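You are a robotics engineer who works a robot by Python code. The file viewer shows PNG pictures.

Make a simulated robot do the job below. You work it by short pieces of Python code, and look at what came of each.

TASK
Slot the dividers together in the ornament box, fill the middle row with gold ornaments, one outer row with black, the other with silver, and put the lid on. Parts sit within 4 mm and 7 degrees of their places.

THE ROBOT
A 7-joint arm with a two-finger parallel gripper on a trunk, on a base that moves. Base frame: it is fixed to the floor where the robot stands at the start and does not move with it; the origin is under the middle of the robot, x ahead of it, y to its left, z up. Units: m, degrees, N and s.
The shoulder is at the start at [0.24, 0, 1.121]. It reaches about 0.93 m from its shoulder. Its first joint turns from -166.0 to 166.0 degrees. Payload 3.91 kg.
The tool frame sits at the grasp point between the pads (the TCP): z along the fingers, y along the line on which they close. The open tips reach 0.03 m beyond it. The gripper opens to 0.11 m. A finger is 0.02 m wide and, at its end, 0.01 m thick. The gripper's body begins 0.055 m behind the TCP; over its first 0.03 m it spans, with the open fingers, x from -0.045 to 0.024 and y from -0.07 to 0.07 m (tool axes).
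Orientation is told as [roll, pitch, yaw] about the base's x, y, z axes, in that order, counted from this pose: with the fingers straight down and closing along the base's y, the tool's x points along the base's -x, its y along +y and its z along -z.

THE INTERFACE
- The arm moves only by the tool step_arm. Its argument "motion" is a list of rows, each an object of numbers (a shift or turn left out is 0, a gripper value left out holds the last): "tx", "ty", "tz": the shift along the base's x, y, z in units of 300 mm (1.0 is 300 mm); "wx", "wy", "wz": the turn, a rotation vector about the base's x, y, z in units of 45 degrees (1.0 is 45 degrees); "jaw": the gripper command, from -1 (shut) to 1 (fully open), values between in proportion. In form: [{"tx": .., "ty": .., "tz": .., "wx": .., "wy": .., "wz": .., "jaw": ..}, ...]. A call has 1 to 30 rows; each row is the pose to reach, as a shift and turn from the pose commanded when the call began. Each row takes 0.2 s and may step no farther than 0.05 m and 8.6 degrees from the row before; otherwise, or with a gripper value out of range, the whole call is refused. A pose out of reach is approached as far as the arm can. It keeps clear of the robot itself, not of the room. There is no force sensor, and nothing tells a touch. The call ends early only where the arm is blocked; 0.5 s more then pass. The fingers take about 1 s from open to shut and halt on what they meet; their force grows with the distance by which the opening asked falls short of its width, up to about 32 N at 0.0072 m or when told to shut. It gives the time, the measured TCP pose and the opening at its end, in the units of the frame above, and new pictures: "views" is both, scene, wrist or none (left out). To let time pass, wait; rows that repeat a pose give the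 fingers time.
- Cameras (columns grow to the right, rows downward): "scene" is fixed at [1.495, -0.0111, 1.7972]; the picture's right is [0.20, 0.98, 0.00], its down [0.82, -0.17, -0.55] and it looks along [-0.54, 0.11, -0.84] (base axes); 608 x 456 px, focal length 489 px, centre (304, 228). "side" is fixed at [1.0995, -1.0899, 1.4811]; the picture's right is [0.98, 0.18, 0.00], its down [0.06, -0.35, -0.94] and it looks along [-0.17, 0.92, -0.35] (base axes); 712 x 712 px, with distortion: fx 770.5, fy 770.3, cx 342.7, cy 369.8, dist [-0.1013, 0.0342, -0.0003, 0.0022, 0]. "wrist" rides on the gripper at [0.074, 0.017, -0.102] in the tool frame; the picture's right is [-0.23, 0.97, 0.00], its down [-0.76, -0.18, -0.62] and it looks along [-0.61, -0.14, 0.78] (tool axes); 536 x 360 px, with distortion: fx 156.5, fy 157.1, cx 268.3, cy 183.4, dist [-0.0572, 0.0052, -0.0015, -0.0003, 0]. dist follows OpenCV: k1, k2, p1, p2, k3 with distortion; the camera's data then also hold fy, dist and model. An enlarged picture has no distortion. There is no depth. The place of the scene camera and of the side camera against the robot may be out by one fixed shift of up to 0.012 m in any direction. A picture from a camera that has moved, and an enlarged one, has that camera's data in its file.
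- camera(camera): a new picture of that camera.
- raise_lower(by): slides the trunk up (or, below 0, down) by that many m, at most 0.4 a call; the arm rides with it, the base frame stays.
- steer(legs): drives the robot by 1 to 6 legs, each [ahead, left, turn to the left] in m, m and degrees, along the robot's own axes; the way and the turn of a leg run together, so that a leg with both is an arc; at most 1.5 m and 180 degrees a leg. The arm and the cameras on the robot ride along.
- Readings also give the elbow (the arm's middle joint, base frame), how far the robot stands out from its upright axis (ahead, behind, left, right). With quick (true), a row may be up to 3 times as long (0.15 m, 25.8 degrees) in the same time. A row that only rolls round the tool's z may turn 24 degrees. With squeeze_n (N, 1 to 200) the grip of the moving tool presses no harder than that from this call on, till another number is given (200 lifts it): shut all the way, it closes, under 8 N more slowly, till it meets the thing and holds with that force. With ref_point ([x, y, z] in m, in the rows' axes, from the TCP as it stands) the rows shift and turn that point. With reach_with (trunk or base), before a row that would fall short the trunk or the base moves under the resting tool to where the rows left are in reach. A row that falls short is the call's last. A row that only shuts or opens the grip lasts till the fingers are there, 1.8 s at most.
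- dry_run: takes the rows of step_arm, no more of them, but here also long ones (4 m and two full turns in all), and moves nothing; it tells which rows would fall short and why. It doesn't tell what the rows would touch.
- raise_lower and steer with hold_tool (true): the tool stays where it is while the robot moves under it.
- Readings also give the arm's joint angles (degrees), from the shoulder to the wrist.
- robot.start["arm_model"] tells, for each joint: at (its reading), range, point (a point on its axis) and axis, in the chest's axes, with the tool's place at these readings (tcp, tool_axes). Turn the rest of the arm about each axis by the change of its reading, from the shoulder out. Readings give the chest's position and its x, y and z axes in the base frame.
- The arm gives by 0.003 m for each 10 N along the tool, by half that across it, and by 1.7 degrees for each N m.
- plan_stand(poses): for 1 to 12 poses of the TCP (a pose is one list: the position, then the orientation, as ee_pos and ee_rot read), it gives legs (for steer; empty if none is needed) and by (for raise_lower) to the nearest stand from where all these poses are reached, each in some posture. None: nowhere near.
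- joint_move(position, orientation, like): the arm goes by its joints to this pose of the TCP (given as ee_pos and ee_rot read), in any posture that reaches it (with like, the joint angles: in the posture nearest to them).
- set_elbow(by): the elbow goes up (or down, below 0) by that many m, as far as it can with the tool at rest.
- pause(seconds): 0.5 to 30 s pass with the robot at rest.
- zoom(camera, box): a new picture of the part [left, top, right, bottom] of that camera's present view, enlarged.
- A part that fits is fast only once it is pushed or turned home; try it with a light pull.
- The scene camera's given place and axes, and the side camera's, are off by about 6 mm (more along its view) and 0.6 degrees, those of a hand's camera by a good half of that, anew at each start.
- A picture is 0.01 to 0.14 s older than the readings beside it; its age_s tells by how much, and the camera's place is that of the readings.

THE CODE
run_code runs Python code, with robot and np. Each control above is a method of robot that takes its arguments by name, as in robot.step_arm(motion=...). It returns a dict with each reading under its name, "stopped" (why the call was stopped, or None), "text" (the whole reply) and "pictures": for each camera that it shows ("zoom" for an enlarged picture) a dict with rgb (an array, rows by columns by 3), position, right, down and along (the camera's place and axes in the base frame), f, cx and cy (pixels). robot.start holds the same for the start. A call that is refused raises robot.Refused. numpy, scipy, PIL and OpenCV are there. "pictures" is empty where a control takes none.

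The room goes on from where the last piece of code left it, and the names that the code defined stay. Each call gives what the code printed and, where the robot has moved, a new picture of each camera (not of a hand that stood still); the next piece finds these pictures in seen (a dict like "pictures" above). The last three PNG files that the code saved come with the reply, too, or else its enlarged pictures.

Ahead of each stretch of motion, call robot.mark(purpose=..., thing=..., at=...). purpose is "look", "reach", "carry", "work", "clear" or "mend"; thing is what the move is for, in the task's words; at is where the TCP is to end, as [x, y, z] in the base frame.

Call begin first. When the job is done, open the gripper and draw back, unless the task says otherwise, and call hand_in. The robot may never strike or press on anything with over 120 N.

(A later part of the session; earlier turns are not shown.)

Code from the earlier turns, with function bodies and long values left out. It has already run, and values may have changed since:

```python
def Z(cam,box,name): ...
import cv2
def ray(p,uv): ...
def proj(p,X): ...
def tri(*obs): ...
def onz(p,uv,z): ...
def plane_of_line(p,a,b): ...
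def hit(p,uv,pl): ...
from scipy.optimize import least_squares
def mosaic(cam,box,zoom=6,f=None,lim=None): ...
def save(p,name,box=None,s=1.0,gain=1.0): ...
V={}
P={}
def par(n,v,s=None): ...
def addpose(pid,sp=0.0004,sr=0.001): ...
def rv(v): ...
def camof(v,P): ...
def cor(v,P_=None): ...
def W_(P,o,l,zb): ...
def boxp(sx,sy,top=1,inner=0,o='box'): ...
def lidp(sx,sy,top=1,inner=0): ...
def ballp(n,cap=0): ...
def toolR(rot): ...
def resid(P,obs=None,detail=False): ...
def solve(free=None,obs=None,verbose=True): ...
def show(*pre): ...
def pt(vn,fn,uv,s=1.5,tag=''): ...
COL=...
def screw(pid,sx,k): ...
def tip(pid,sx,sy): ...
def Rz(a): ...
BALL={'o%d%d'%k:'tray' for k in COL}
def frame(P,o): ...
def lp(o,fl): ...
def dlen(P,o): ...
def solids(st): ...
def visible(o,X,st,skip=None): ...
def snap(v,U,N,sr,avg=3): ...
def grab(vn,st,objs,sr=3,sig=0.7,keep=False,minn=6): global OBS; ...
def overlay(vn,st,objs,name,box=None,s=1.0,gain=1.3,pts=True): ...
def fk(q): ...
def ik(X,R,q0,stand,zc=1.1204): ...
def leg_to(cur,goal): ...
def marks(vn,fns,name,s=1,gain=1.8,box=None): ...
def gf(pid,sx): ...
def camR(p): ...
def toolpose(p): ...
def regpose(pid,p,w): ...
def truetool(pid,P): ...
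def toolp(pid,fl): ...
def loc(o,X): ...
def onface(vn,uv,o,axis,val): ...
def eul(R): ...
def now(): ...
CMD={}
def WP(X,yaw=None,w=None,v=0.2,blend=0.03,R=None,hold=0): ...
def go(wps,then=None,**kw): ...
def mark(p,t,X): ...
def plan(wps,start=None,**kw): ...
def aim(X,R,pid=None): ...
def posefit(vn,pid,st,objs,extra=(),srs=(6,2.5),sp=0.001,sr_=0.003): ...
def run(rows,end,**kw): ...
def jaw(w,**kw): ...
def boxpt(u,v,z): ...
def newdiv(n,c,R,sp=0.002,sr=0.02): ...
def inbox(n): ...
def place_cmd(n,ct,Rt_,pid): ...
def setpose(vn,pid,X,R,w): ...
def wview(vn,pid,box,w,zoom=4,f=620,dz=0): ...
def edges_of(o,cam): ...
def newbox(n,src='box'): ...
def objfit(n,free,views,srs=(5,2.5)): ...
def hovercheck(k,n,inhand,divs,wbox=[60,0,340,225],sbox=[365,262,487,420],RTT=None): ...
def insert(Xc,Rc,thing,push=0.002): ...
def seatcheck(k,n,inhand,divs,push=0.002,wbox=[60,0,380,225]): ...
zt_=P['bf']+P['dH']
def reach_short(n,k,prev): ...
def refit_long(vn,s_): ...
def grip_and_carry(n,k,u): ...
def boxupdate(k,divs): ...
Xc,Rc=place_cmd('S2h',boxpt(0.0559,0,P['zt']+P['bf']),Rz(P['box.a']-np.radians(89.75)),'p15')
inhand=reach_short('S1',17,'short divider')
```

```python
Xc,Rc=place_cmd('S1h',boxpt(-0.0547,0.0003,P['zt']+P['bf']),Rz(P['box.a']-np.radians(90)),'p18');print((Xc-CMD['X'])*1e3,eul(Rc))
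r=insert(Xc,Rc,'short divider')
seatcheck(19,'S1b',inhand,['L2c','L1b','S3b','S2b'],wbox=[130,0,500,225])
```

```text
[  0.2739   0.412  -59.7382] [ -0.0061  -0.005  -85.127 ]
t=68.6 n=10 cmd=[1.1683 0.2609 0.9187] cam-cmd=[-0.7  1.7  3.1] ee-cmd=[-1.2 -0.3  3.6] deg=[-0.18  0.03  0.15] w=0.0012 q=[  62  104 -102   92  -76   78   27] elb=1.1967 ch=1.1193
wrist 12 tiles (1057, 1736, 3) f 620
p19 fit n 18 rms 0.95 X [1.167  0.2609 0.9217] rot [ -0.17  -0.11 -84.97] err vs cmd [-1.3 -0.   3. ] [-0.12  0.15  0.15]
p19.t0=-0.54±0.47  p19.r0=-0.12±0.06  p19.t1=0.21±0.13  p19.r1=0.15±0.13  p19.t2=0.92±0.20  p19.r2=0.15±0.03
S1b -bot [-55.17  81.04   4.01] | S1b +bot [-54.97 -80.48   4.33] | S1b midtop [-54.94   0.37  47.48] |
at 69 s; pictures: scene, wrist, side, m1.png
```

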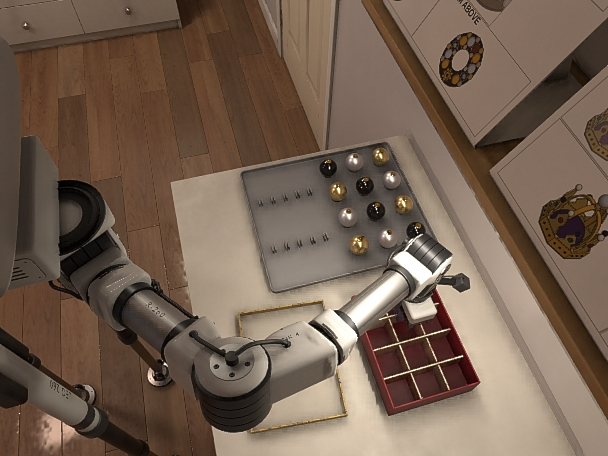

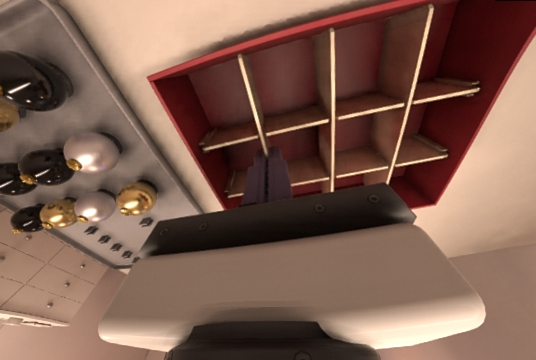

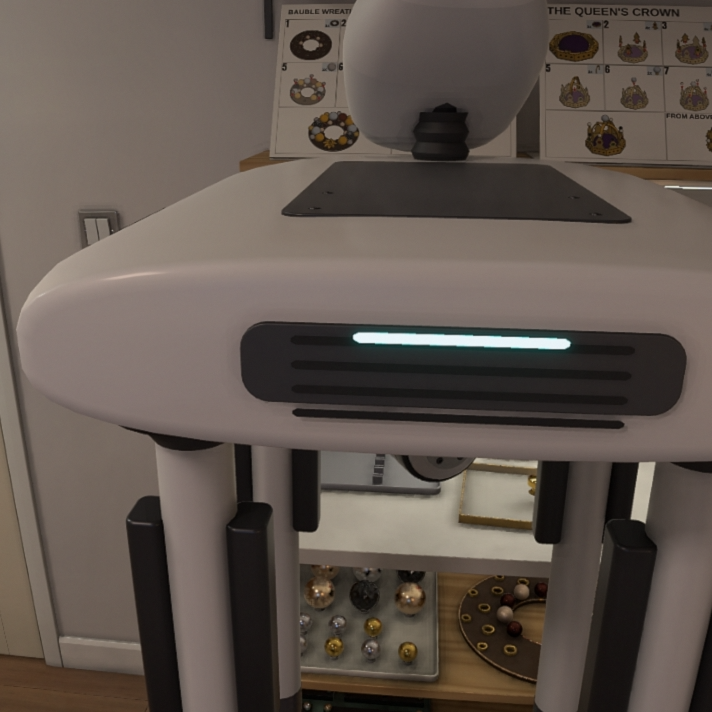

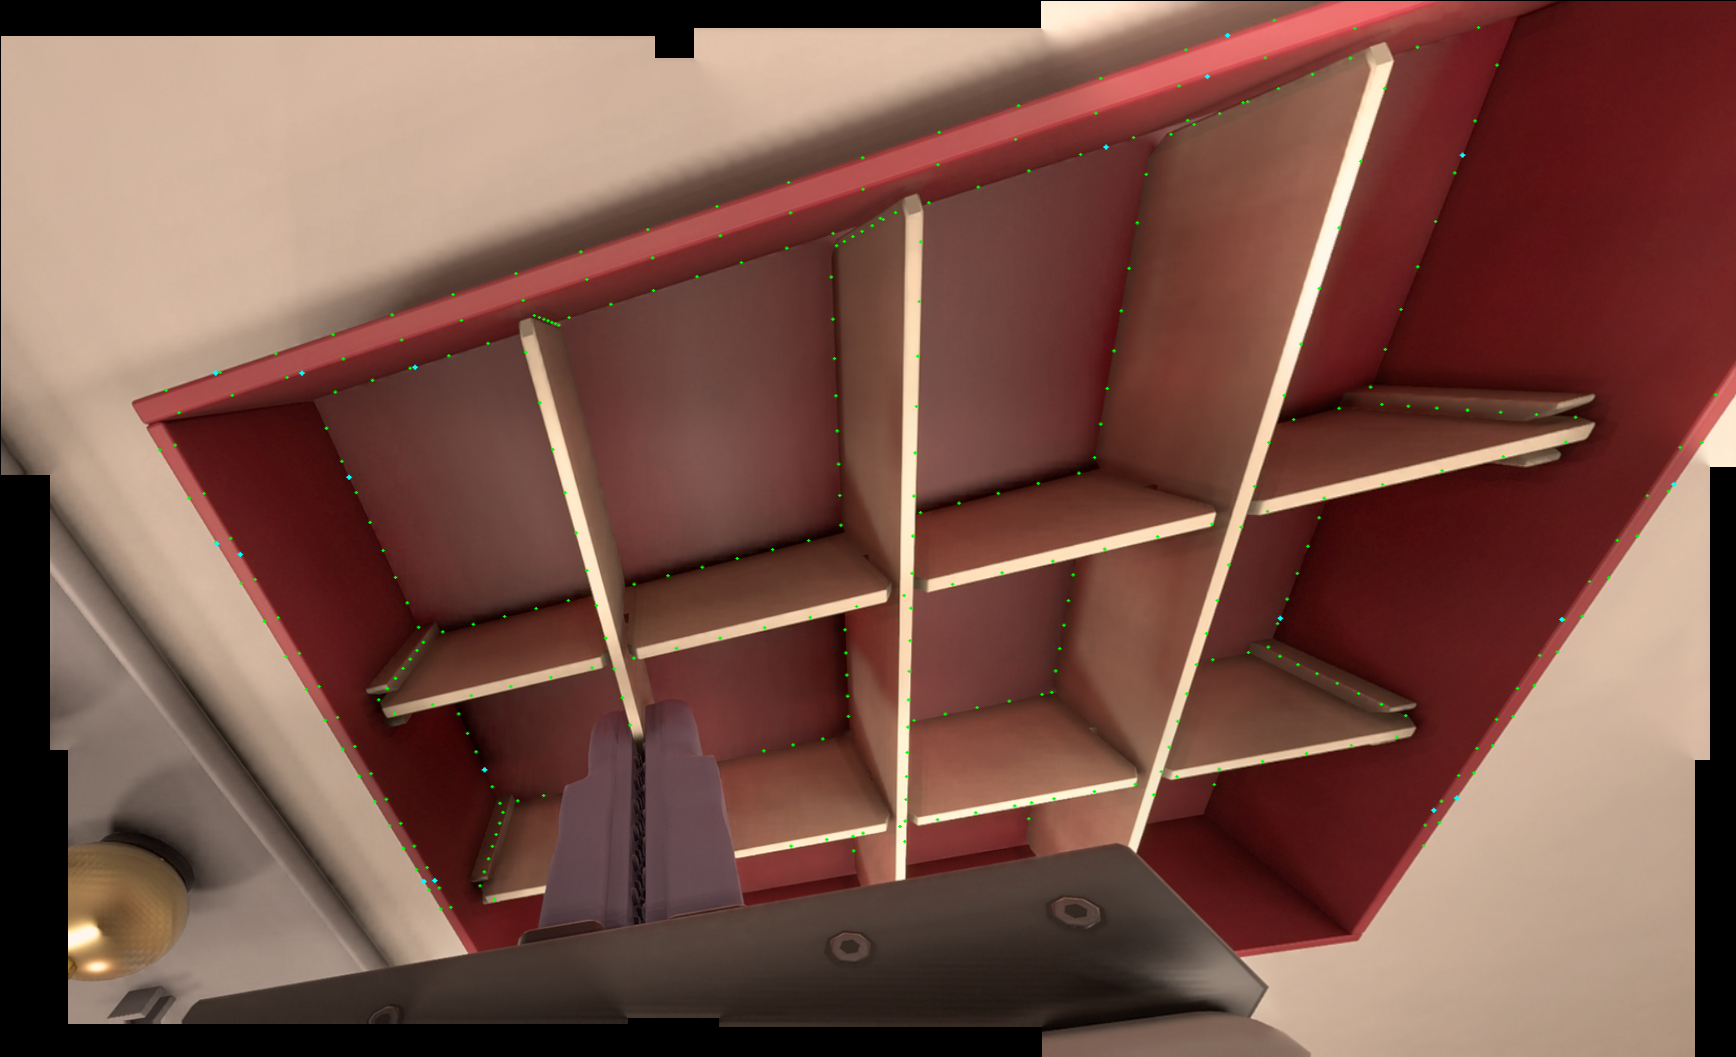

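```python
OFF=np.array([-0.001,-0.0002,-0.0001]);YA=np.degrees(P['box.a']);DIVS=['L2c','L1b','S3b','S2b','S1b']
mark('clear','short divider',CMD['X']+[0,0,0.05]);r=jaw(0.014)
NAME={'G':'gold ornament','K':'black ornament','S':'silver ornament'}
def bname(n): return NAME[COL[int(n[1]),int(n[2])]]
def reach_ball(n,yaw,first=False):
    g=ballp(n)(P)+[0,0,0.028];mark('reach',bname(n),g);gc=g-OFF
    up=np.r_[CMD['X'][:2],0.982]
    return go([WP(up,v=0.12,blend=0.02),WP(np.r_[gc[:2],0.982],yaw,w=0.054,v=0.23,blend=0.025),WP(gc,v=0.09)])
r=reach_ball('o30',YA)
def ballcheck(k,n,others,box=[150,40,400,225]):
    wview(f'w{k}',f'p{k}',box,CMD['w'])
    st=dict(rims=['box'],divs=[],balls=list(BALL),pose=f'p{k}',wrist=1)
    posefit(f'w{k}',f'p{k}',st,others,srs=(8,4,2.5))
    X,R=truetool(f'p{k}',P);q=R.T@(ballp(n)(P)-X);print('ball in tool',q*1e3)
    overlay(f'w{k}',st,others,'m1',s=1);return q
q=ballcheck(20,'o30',list(BALL))
boxupdate(20,DIVS)
```

```text
t=69.7 n=1 cmd=[1.1683 0.2609 0.9187] cam-cmd=[-0.3  0.5 -0.6] ee-cmd=[-2.4 -1.8 -1.2] deg=[-0.14  0.1   0.18] w=0.0142 q=[  62  104 -103   92  -76   77   27] elb=1.1925 ch=1.1189
t=73.8 n=18 cmd=[0.9878 0.2236 0.9134] cam-cmd=[-2.3 -0.5  1.1] ee-cmd=[-2.4 -0.9  1.8] deg=[ 0.09 -0.12 -0.27] w=0.0539 q=[ 49  99 -98 103 -83  81 -36] elb=1.173 ch=1.119
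wrist 9 tiles (792, 1103, 3) f 620
p20 fit n 217 rms 0.44 X [0.9866 0.2223 0.9134] rot [ 0.13 -0.19  4.64] err vs cmd [-1.1 -1.3  0.1] [ 0.15 -0.18 -0.31]
p20.t0=-0.41±0.32  p20.r0=0.15±0.11  p20.t1=-1.00±0.29  p20.r1=-0.18±0.13  p20.t2=-0.02±0.21  p20.r2=-0.31±0.06
ball in tool [-0.148   1.0561 28.1904]
scene 6 tiles (889, 862, 3) f 2900
b20 edges 14 rms 0.51
b20.x=1221.67±0.07  b20.y=265.74±0.07  b20.a=4.95±0.04
box.x=1221.65±0.48  box.y=265.72±0.46  box.a=4.95±0.05
at 74 s; pictures: scene, wrist, side, m1.png, m2.png
```

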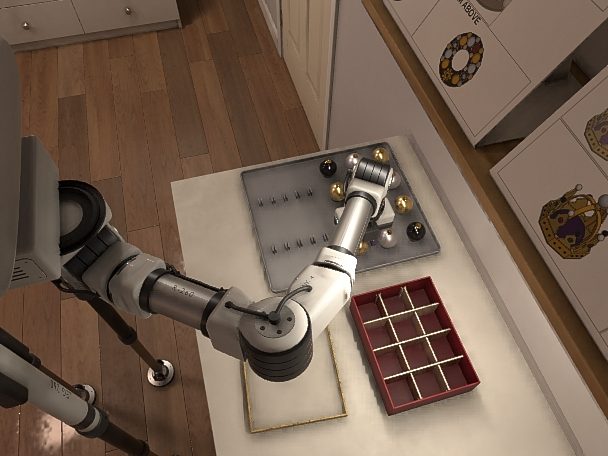

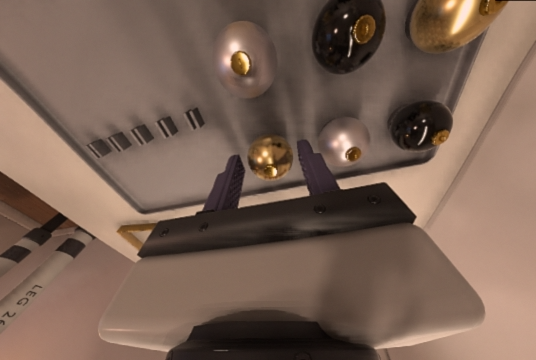

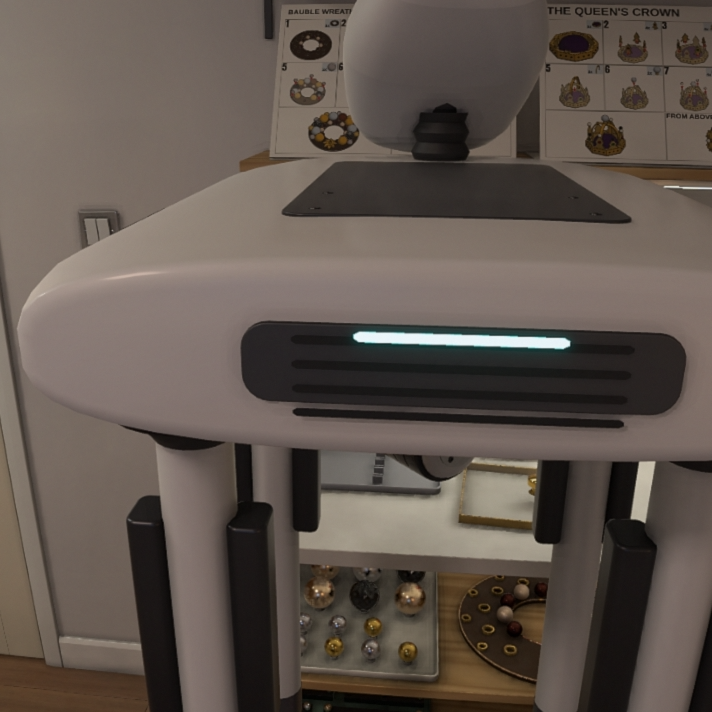

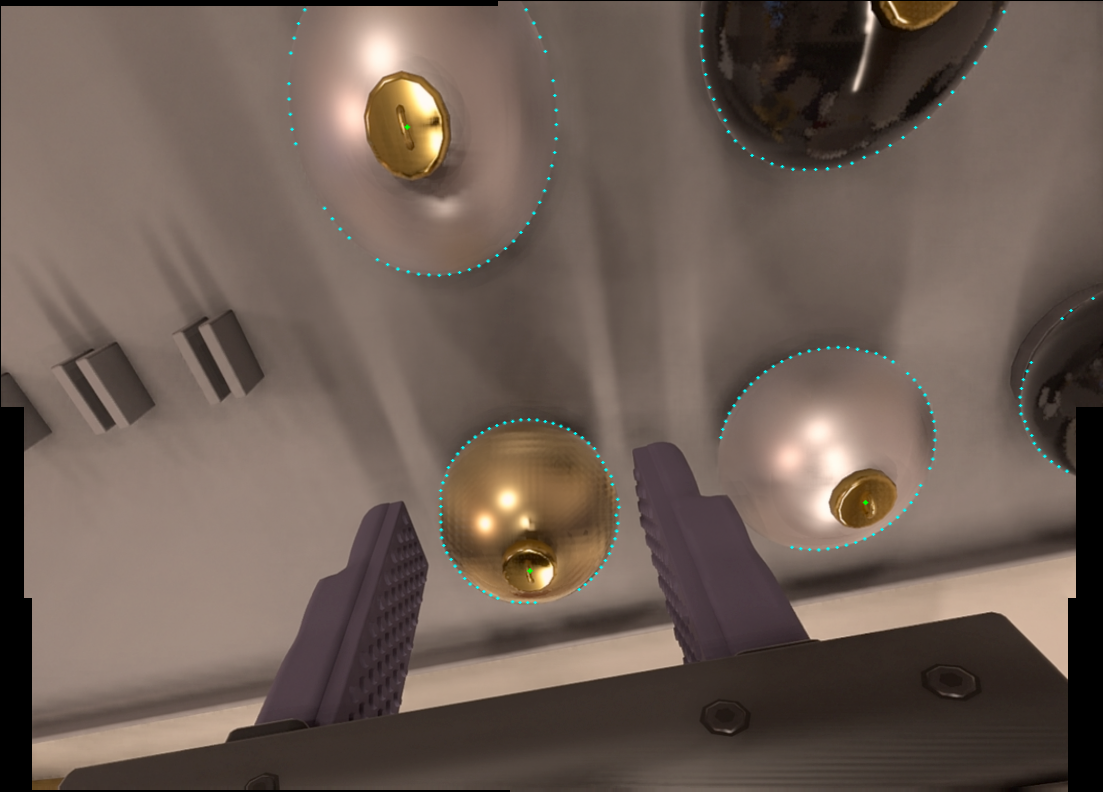

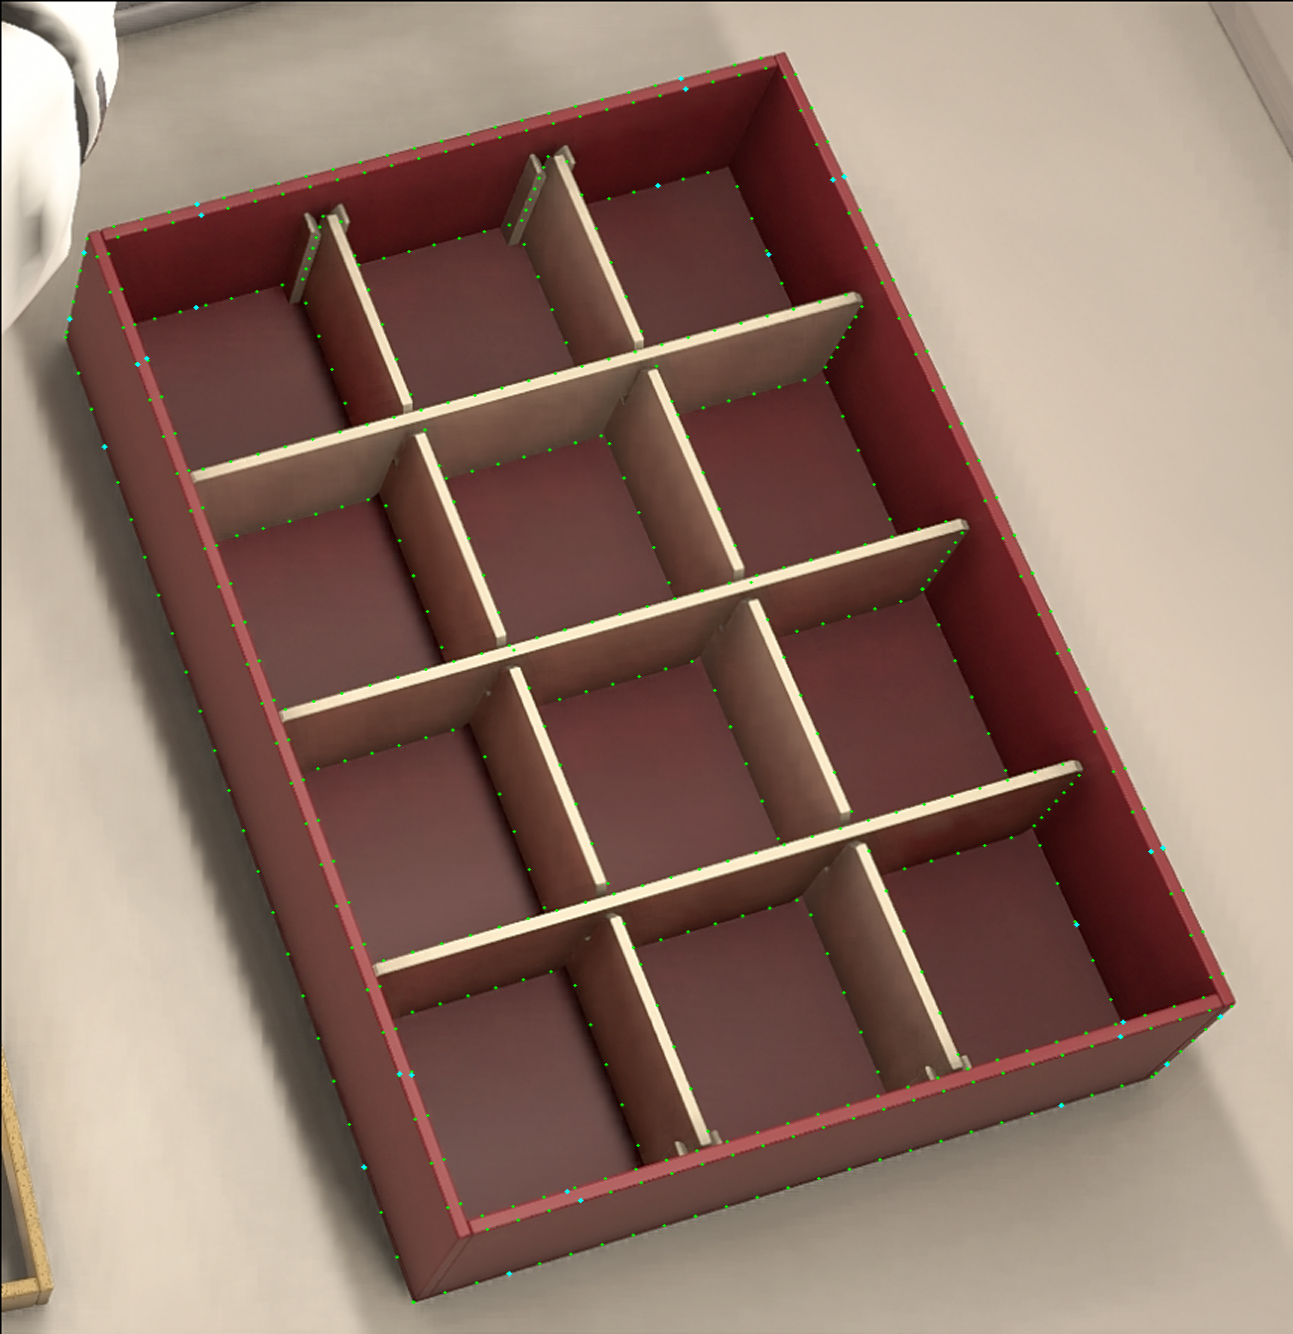

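```python
r=jaw(0,squeeze_n=10)
def heldball(k,box=[225,110,315,200],show_=True):
    "ball centre in the tool frame, from its outline in the wrist picture"
    vn=f'h{k}';z=robot.zoom(camera='wrist',box=[215,115,335,195])['pictures']['zoom'];z['cam']='wrist';V[vn]=z;setpose(vn,f'q{k}',CMD['X']+OFF,CMD['R'],0.043)
    X,R=truetool(f'q{k}',P);w=cor(z);o=w['position'];c=X+R@[0,0,0.028];r_=P['br']
    for sr in(9,5,2.5):
        d=c-o;Dn=np.linalg.norm(d);d/=Dn;e1=np.cross(d,R[:,1]);e1/=np.linalg.norm(e1);e2=np.cross(d,e1)
        th=np.linspace(0,2*np.pi,120,endpoint=False);rad=np.cos(th)[:,None]*e1+np.sin(th)[:,None]*e2
        Xs=c-d*r_*r_/Dn+rad*r_*np.sqrt(1-r_*r_/Dn**2);U=proj(w,Xs);T=np.roll(U,-1,0)-np.roll(U,1,0);N=np.c_[T[:,1],-T[:,0]];N/=np.linalg.norm(N,axis=1)[:,None]
        off,ok,b=snap(z,U,N,sr,1.5);ok&=np.abs((Xs-c)@R[:,1])<0.8*r_
        U=(U+off[:,None]*N)[ok];dd=np.array([ray(w,u)[1] for u in U])
        def f(x):
            cc=X+R@x-o;D_=np.linalg.norm(cc);return np.r_[(np.arccos(dd@cc/D_)-np.arcsin(r_/D_))*z['f'],(x-[0,0,0.028])/0.005]
        s=least_squares(f,R.T@(c-X),loss='cauchy',f_scale=0.5,x_scale=1e-3);c=X+R@s.x
    print('held ball in tool',(s.x*1e3).round(1),'n',len(U),'med',np.median(np.abs(s.fun)).round(2))
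    if show_:
        im=cv2.resize(z['rgb'],None,fx=2,fy=2,interpolation=cv2.INTER_CUBIC)
        for u in U: cv2.circle(im,(int(u[0]*2),int(u[1]*2)),1,(0,255,255),-1)
        save(im,'m3')
    return s.x
q=heldball(20)
```

```text
t=75.3 n=1 cmd=[0.9878 0.2236 0.9134] cam-cmd=[-1.8 -0.1 -0.1] ee-cmd=[-2.3 -0.8  1.8] deg=[ 0.18 -0.13 -0.01] w=0.0423 q=[ 49  99 -98 103 -83  81 -36] elb=1.173 ch=1.1195
held ball in tool [ 0.7  0.3 26.5] n 61 med 0.28
at 75 s; pictures: scene, wrist, side, m3.png
```

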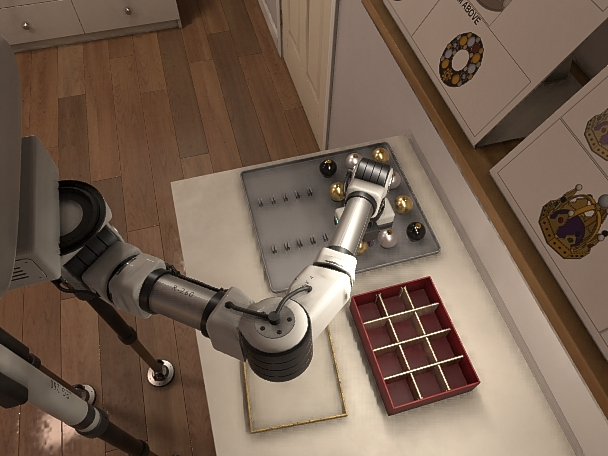

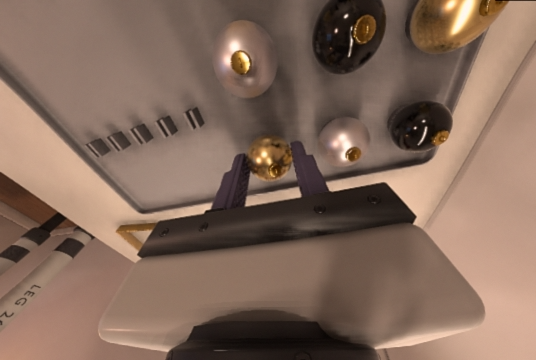

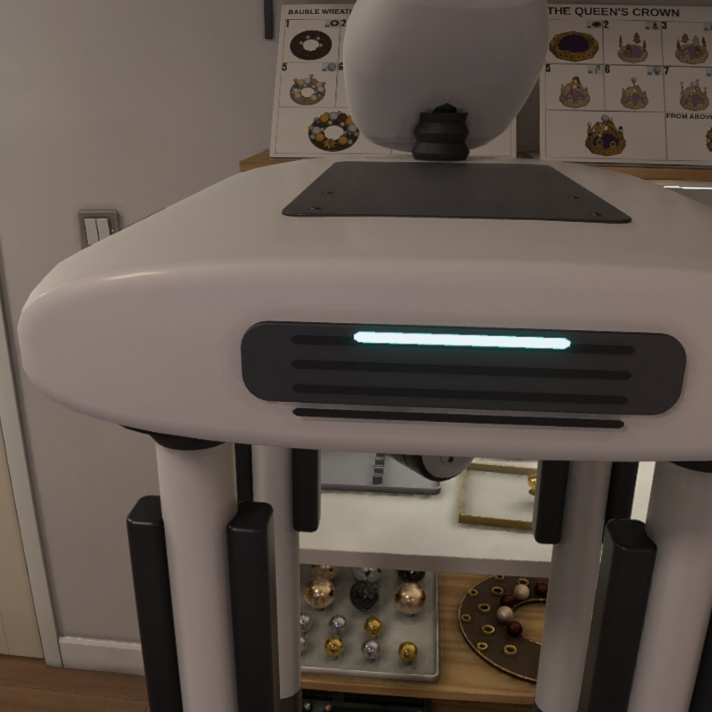

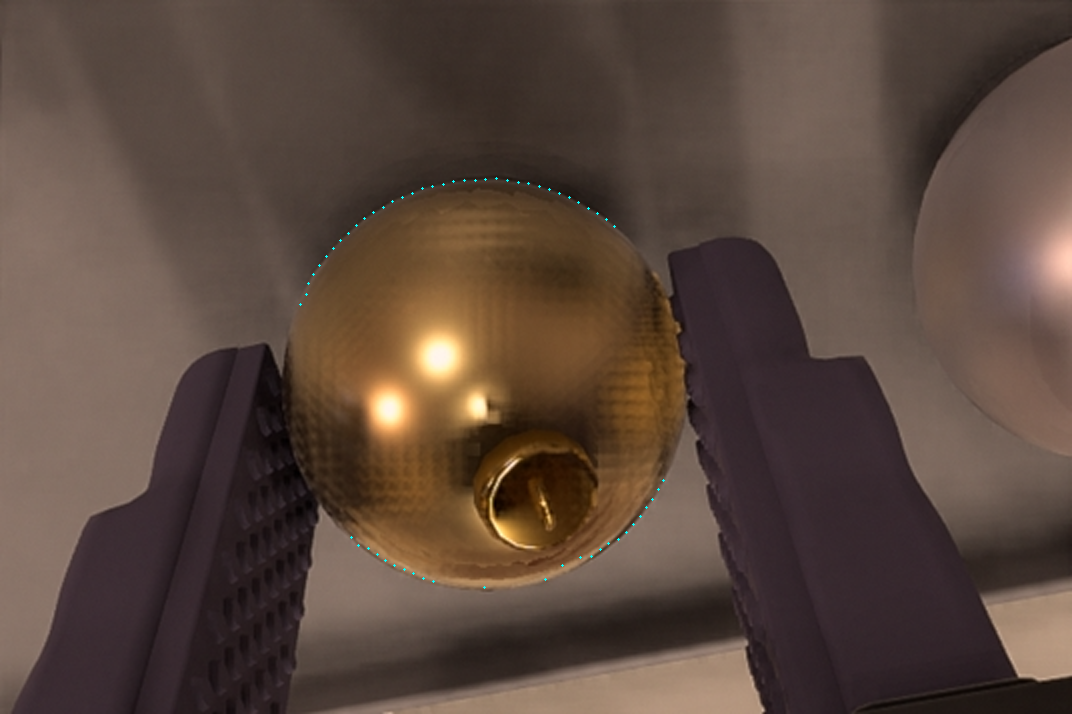

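```python
def capdir(vn,uv,c,rad=None):
    o,d=ray(cor(V[vn]),uv);rad=rad or P['capz'];t=d@(c-o);h2=rad**2-np.sum((o+d*t-c)**2);X=o+d*(t-np.sqrt(max(h2,0)));return (X-c)/np.linalg.norm(X-c)
X,R=truetool('q20',P)
for qq in(q,np.array([0,0.0002,0.028])):
    dd=R.T@capdir('h20',(537/2,496/2),X+R@qq);print(dd,np.degrees(np.arcsin(dd[:2])))
X,R=truetool('p20',P);dd=R.T@capdir('w20',(529,567),ballp('o30')(P));print('before',np.degrees(np.arcsin(dd[:2])))
print(V['h20']['f'])
z=Z('wrist',[225,125,315,185],'m2');save(z,'m2',s=2.5,gain=1.5)
z=Z('scene',[340,215,408,266],'m1');save(z,'m1',s=2,gain=1.5)
```

```text
[ 0.0183  0.206  -0.9784] [ 1.0489 11.8883]
[ 0.0079  0.2034 -0.9791] [ 0.4505 11.7386]
before [2.2073 0.1451]
686.0
m2 (357, 536, 3) {'position': array([0.9109, 0.2337, 1.0154]), 'right': array([0.1422, 0.9899, 0.0031]), 'down': array([ 0.7726, -0.113 ,  0.6248]), 'along': array([ 0.6188, -0.0865, -0.7808]), 'f': 921.5, 'cx': 257.5, 'cy': 347.0, 'age_s': 0.016}
m1 (456, 608, 3) {'position': array([ 1.495 , -0.0111,  1.7972]), 'right': array([0.2015, 0.9795, 0.    ]), 'down': array([ 0.8193, -0.1685, -0.5481]), 'along': array([-0.5369,  0.1104, -0.8364]), 'f': 4370.9, 'cx': -321.9, 'cy': 116.2, 'age_s': 0.048}
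at 75 s; pictures: m2.png, m1.png
```

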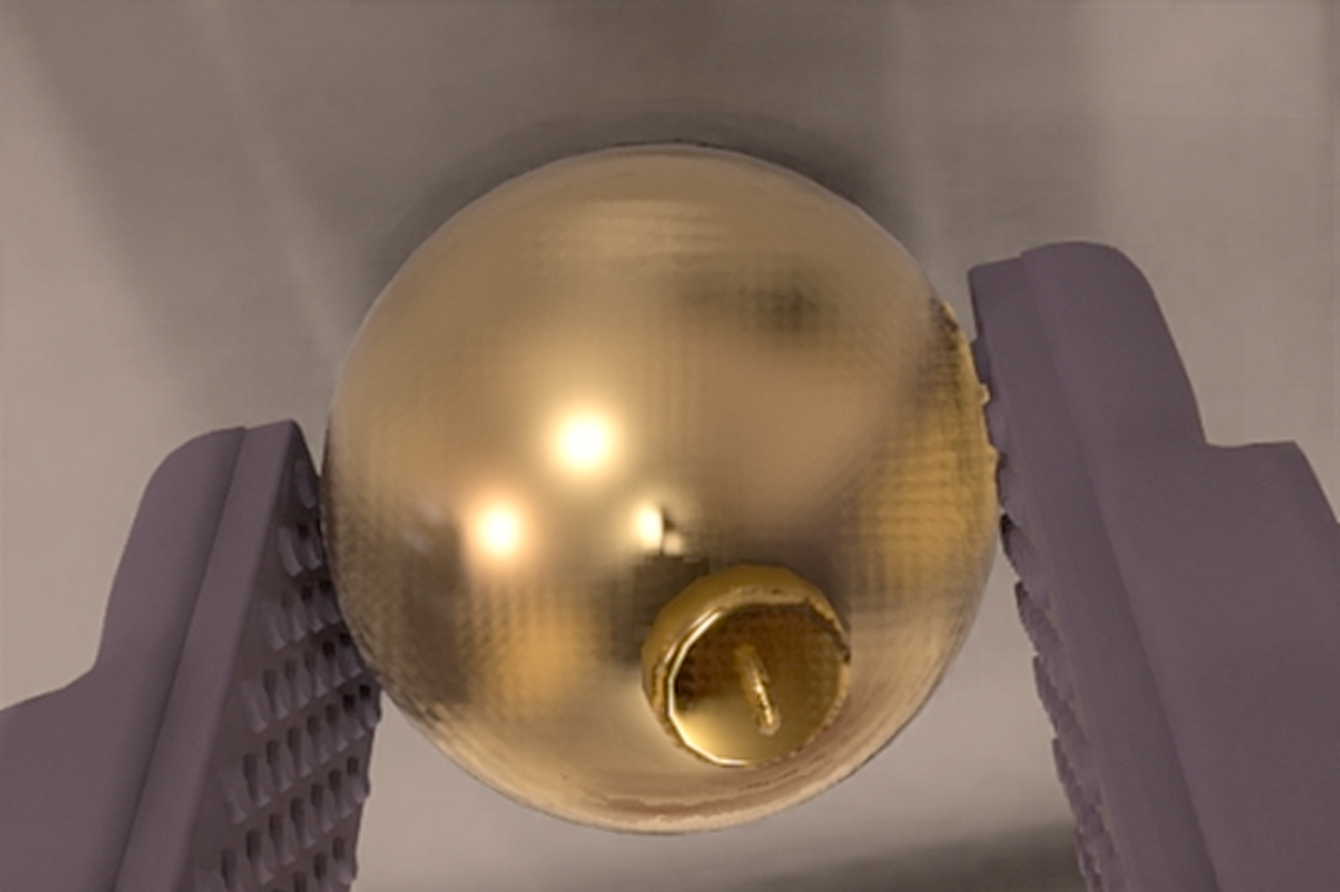

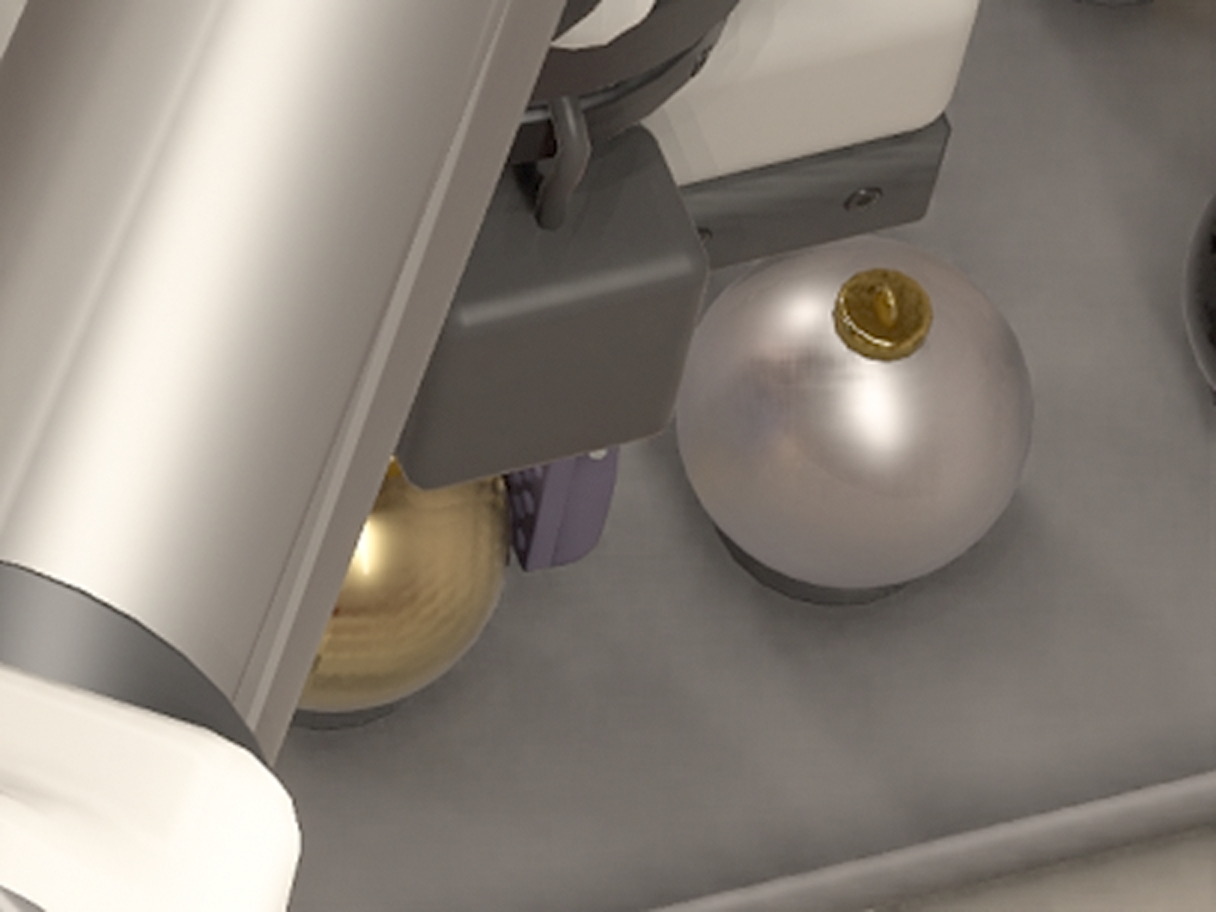

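```python
PIT=P['pitch'];CU=[-0.0828,-0.0272,0.0283,0.0833];CV=[-0.0551,0.0003,0.0555]
FILLED={}
def height_at(u,v,m=0.0012):
    "height above the counter of what is in the box at u,v (with a margin m)"
    h=np.zeros_like(u);a,b,t=P['bL'],P['bW'],P['bt'];ins=(np.abs(u)<a+m)&(np.abs(v)<b+m);top=P['bf']+P['dH']+0.0003
    for x in(-0.0549,0.0006,0.0561): h=np.where(ins&(np.abs(u-x)<0.0012+m),top,h)
    for y in(-0.0274,0.028): h=np.where(ins&(np.abs(v-y)<0.0012+m),top,h)
    for (i,j) in FILLED:
        d=np.hypot(u-CU[i],v-CV[j]);de=np.maximum(d-0.005,0);h=np.maximum(h,np.where(de<P['br'],P['bf']+P['br']+np.sqrt(np.maximum(P['br']**2-de**2,0)),0));h=np.where(d<0.012,np.maximum(h,0.055),h)
    return np.where(ins&((np.abs(u)>a-t-m)|(np.abs(v)>b-t-m)),P['bH'],h)
def release_pose(i,j,yaw,q,cap=None,clear=0.001,wopen=0.054):
    R=toolR([0,0,yaw])
    if cap is not None:
        a=R@cap;ax=np.cross(a,[0,0,1.]);R=rv(ax/np.linalg.norm(ax)*np.arccos(a[2]/np.linalg.norm(a)))@R
    c=boxpt(CU[i],CV[j],P['zt']);X=c-R@q
    xs,ys=np.meshgrid(np.linspace(-.01,.01,21),np.linspace(0.021,wopen/2+0.0105,40));pts=np.c_[xs.ravel(),ys.ravel(),np.full(xs.size,0.0302)];pts=np.r_[pts,pts*[1,-1,1]]
    L=loc('box',X+pts@R.T);dz=np.max(height_at(L[:,0],L[:,1])-L[:,2])+clear
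    print('fall mm',round((dz-P['bf']-P['br'])*1e3,1),'rot',eul(R).round(1))
    return X+[0,0,dz],R
def carry_ball(n,i,j,yaw,q,cap=None):
    X,R=release_pose(i,j,yaw,q,cap);mark('carry',bname(n),X);Xc=X-OFF
    r=go([WP(np.r_[CMD['X'][:2],0.985],v=0.11,blend=0.022),WP(np.r_[Xc[:2],0.985],R=R,v=0.21,blend=0.018),WP(Xc,v=0.06)])
    del BALL[n];assert r['gripper_width']>0.039;return r
q=np.array([0.0,0.0001,0.0279]);cap=np.array([0.0,0.205,-0.979])
r=carry_ball('o30',2,1,YA,q,cap)
def cellcheck(k,i,j,box=[130,0,420,225]):
    wview(f'w{k}',f'p{k}',box,0.043)
    st=dict(rims=['box','lid'],divs=DIVS,balls=[],pose=f'p{k}',wrist=1)
    posefit(f'w{k}',f'p{k}',st,['box','lid']+DIVS,srs=(8,4,2.5));overlay(f'w{k}',st,['box']+DIVS,'m1',s=1)
    qq=heldball(k);X,R=truetool(f'p{k}',P);print('ball - cell centre',(loc('box',X+R@q)-[CU[i],CV[j],0])*1e3)
newdiv('L1b',boxpt(0.0006,-0.0274,P['zt']+P['bf']),Rz(P['box.a']));newdiv('L2c',boxpt(0.0004,0.028,P['zt']+P['bf']),Rz(P['box.a']))
for n,u in(('S1b',-0.0549),('S3b',0.0006),('S2b',0.0561)): newdiv(n,boxpt(u,0,P['zt']+P['bf']),Rz(P['box.a']-np.pi/2))
cellcheck(21,2,1)
```

```text
fall mm 31.5 rot [11.8  0.   5. ]
t=78.3 n=13 cmd=[1.2513 0.2629 0.9437] cam-cmd=[-0.1  1.2  1. ] ee-cmd=[-0.6  0.1 -0.3] deg=[-0.23 -0.09  0.21] w=0.0423 q=[ 75  97 -93  95 -87  76 -70] elb=1.1639 ch=1.1195
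wrist 9 tiles (999, 1355, 3) f 620
p21 fit n 46 rms 1.14 X [1.2513 0.2623 0.9433] rot [11.67 -0.02  5.07] err vs cmd [-0.  -0.6 -0.4] [-0.15 -0.03  0.11]
p21.t0=0.94±0.17  p21.r0=-0.15±0.05  p21.t1=-0.29±0.17  p21.r1=-0.03±0.06  p21.t2=-0.36±0.08  p21.r2=0.11±0.03
held ball in tool [ 0.9  0.3 25.9] n 66 med 0.19
ball - cell centre [ 0.9315 -0.5799 56.6357]
at 78 s; pictures: scene, wrist, side, m1.png, m3.png
```

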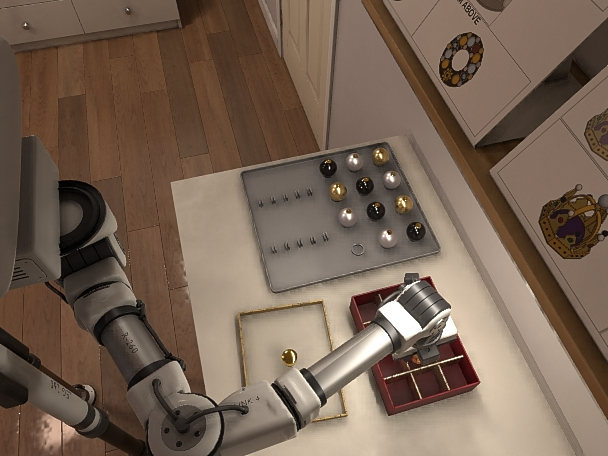

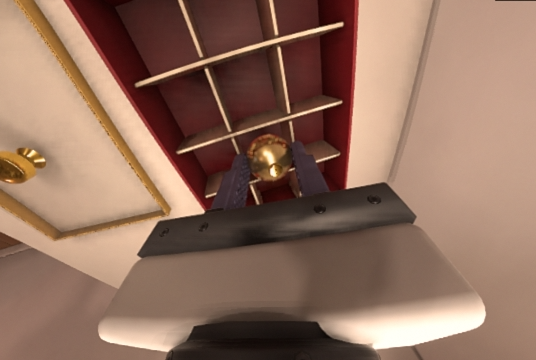

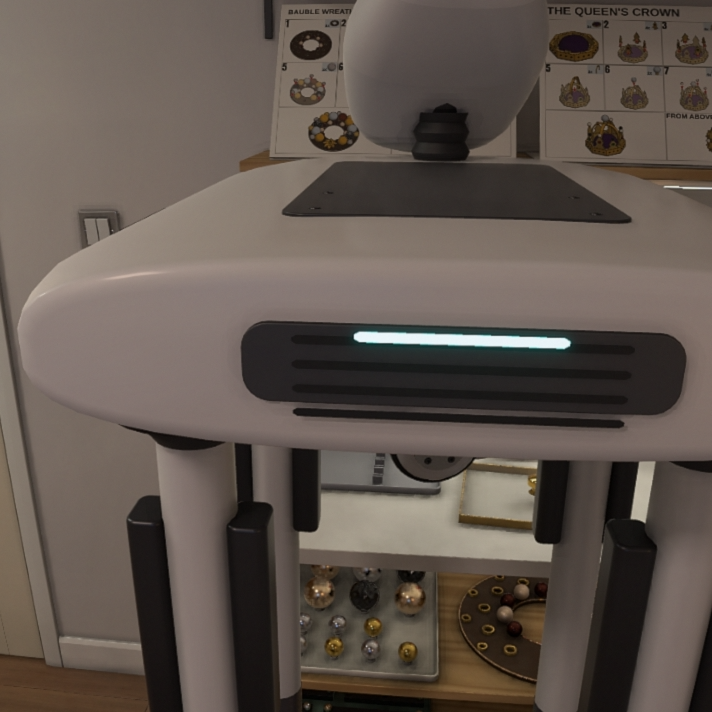

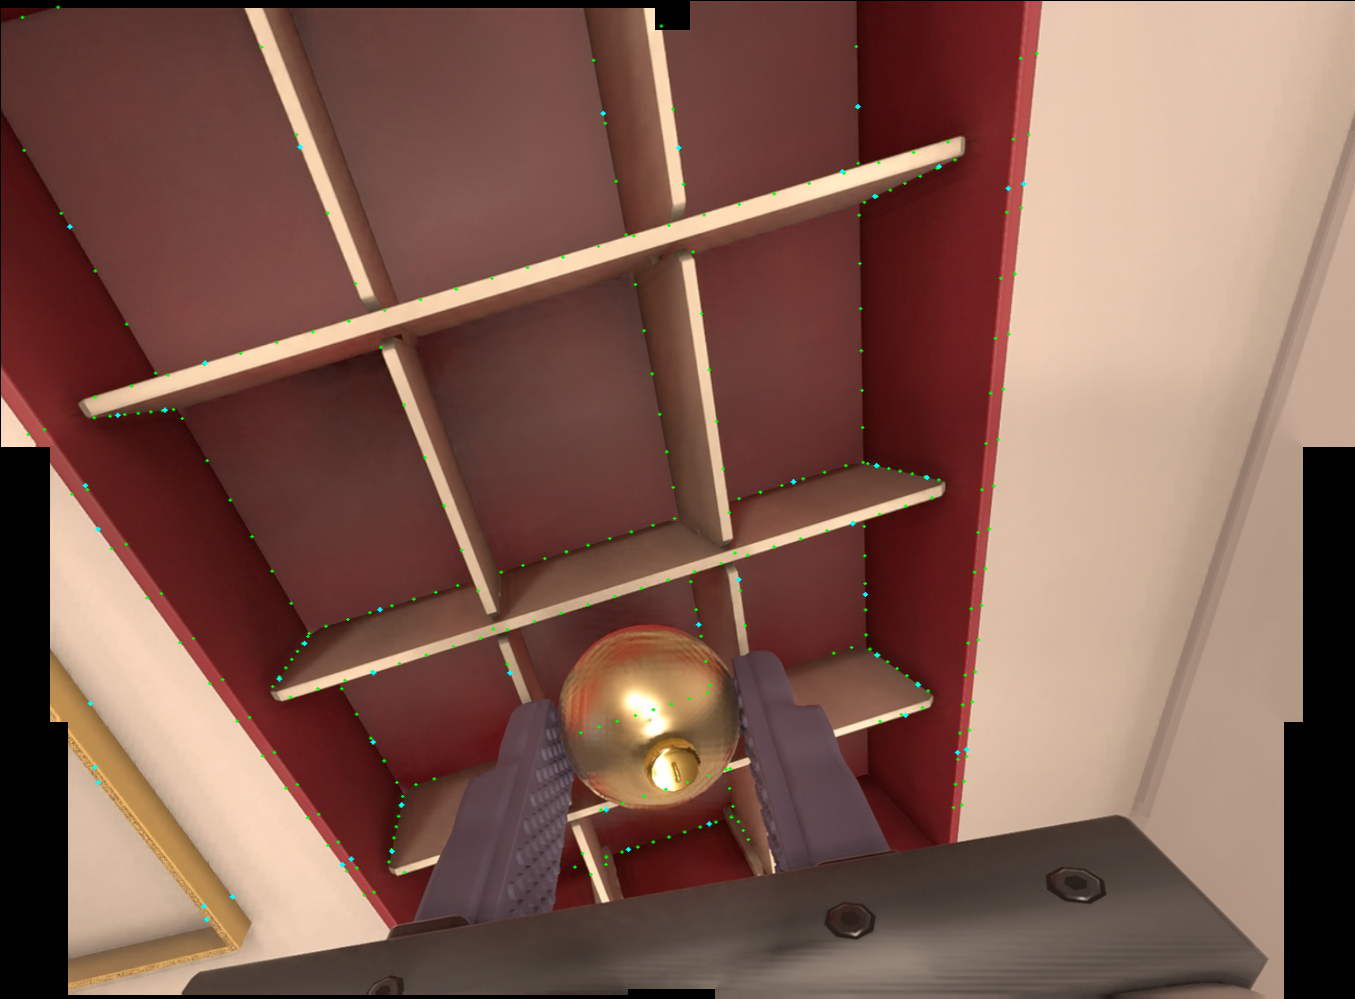

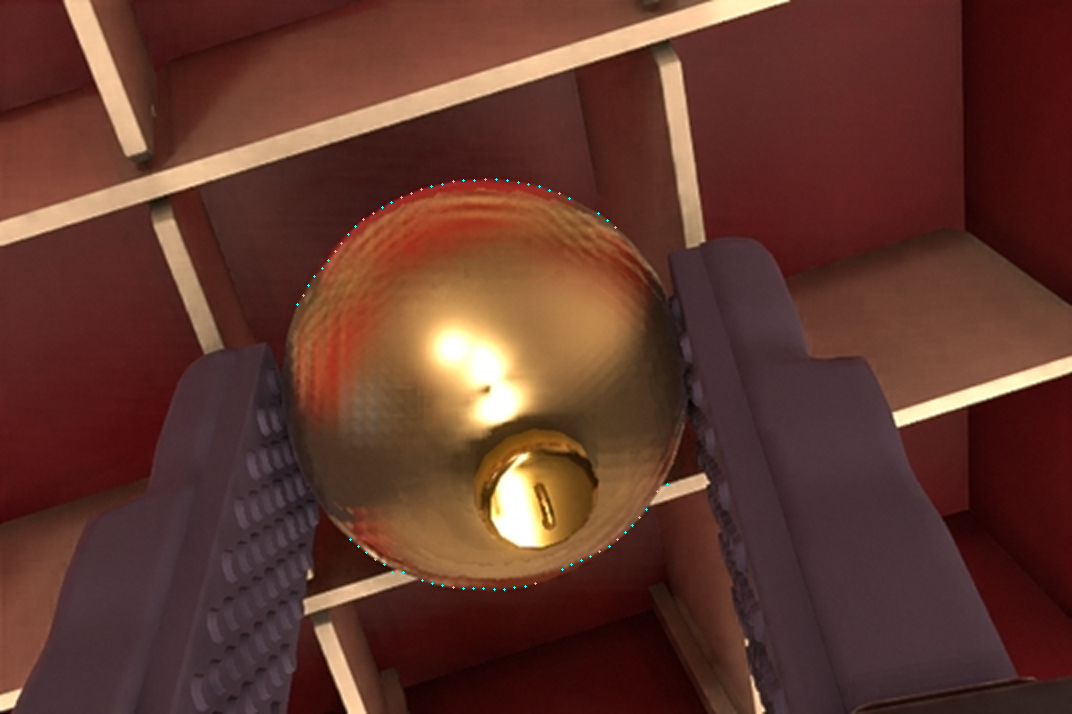

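```python
mark('clear','gold ornament',CMD['X'])
r=jaw(0.054);FILLED[(2,1)]='G'
z=Z('wrist',[215,105,335,195],'m1');save(z,'m1',s=2.5,gain=1.5)
z2_=Z('scene',[385,325,453,376],'m2');save(z2_,'m2',s=2,gain=1.5)
```

```text
t=79.1 n=1 cmd=[1.2513 0.2629 0.9437] cam-cmd=[-0.1  1.1  1.1] ee-cmd=[-0.6  0.  -0.3] deg=[-0.22 -0.08  0.2 ] w=0.0545 q=[ 75  97 -93  95 -87  76 -70] elb=1.1639 ch=1.1195
m1 (357, 536, 3) {'position': array([1.1781, 0.2534, 1.0484]), 'right': array([0.1401, 0.9706, 0.1957]), 'down': array([ 0.7847, -0.2294,  0.5758]), 'along': array([ 0.6038,  0.0729, -0.7938]), 'f': 610.5, 'cx': 240.7, 'cy': 311.4, 'age_s': 0.044}
m2 (456, 608, 3) {'position': array([ 1.495 , -0.0111,  1.7972]), 'right': array([0.2015, 0.9795, 0.    ]), 'down': array([ 0.8193, -0.1685, -0.5481]), 'along': array([-0.5369,  0.1104, -0.8364]), 'f': 4370.9, 'cx': -724.2, 'cy': -867.3, 'age_s': 0.043}
at 80 s; pictures: scene, wrist, side, m1.png, m2.png
```

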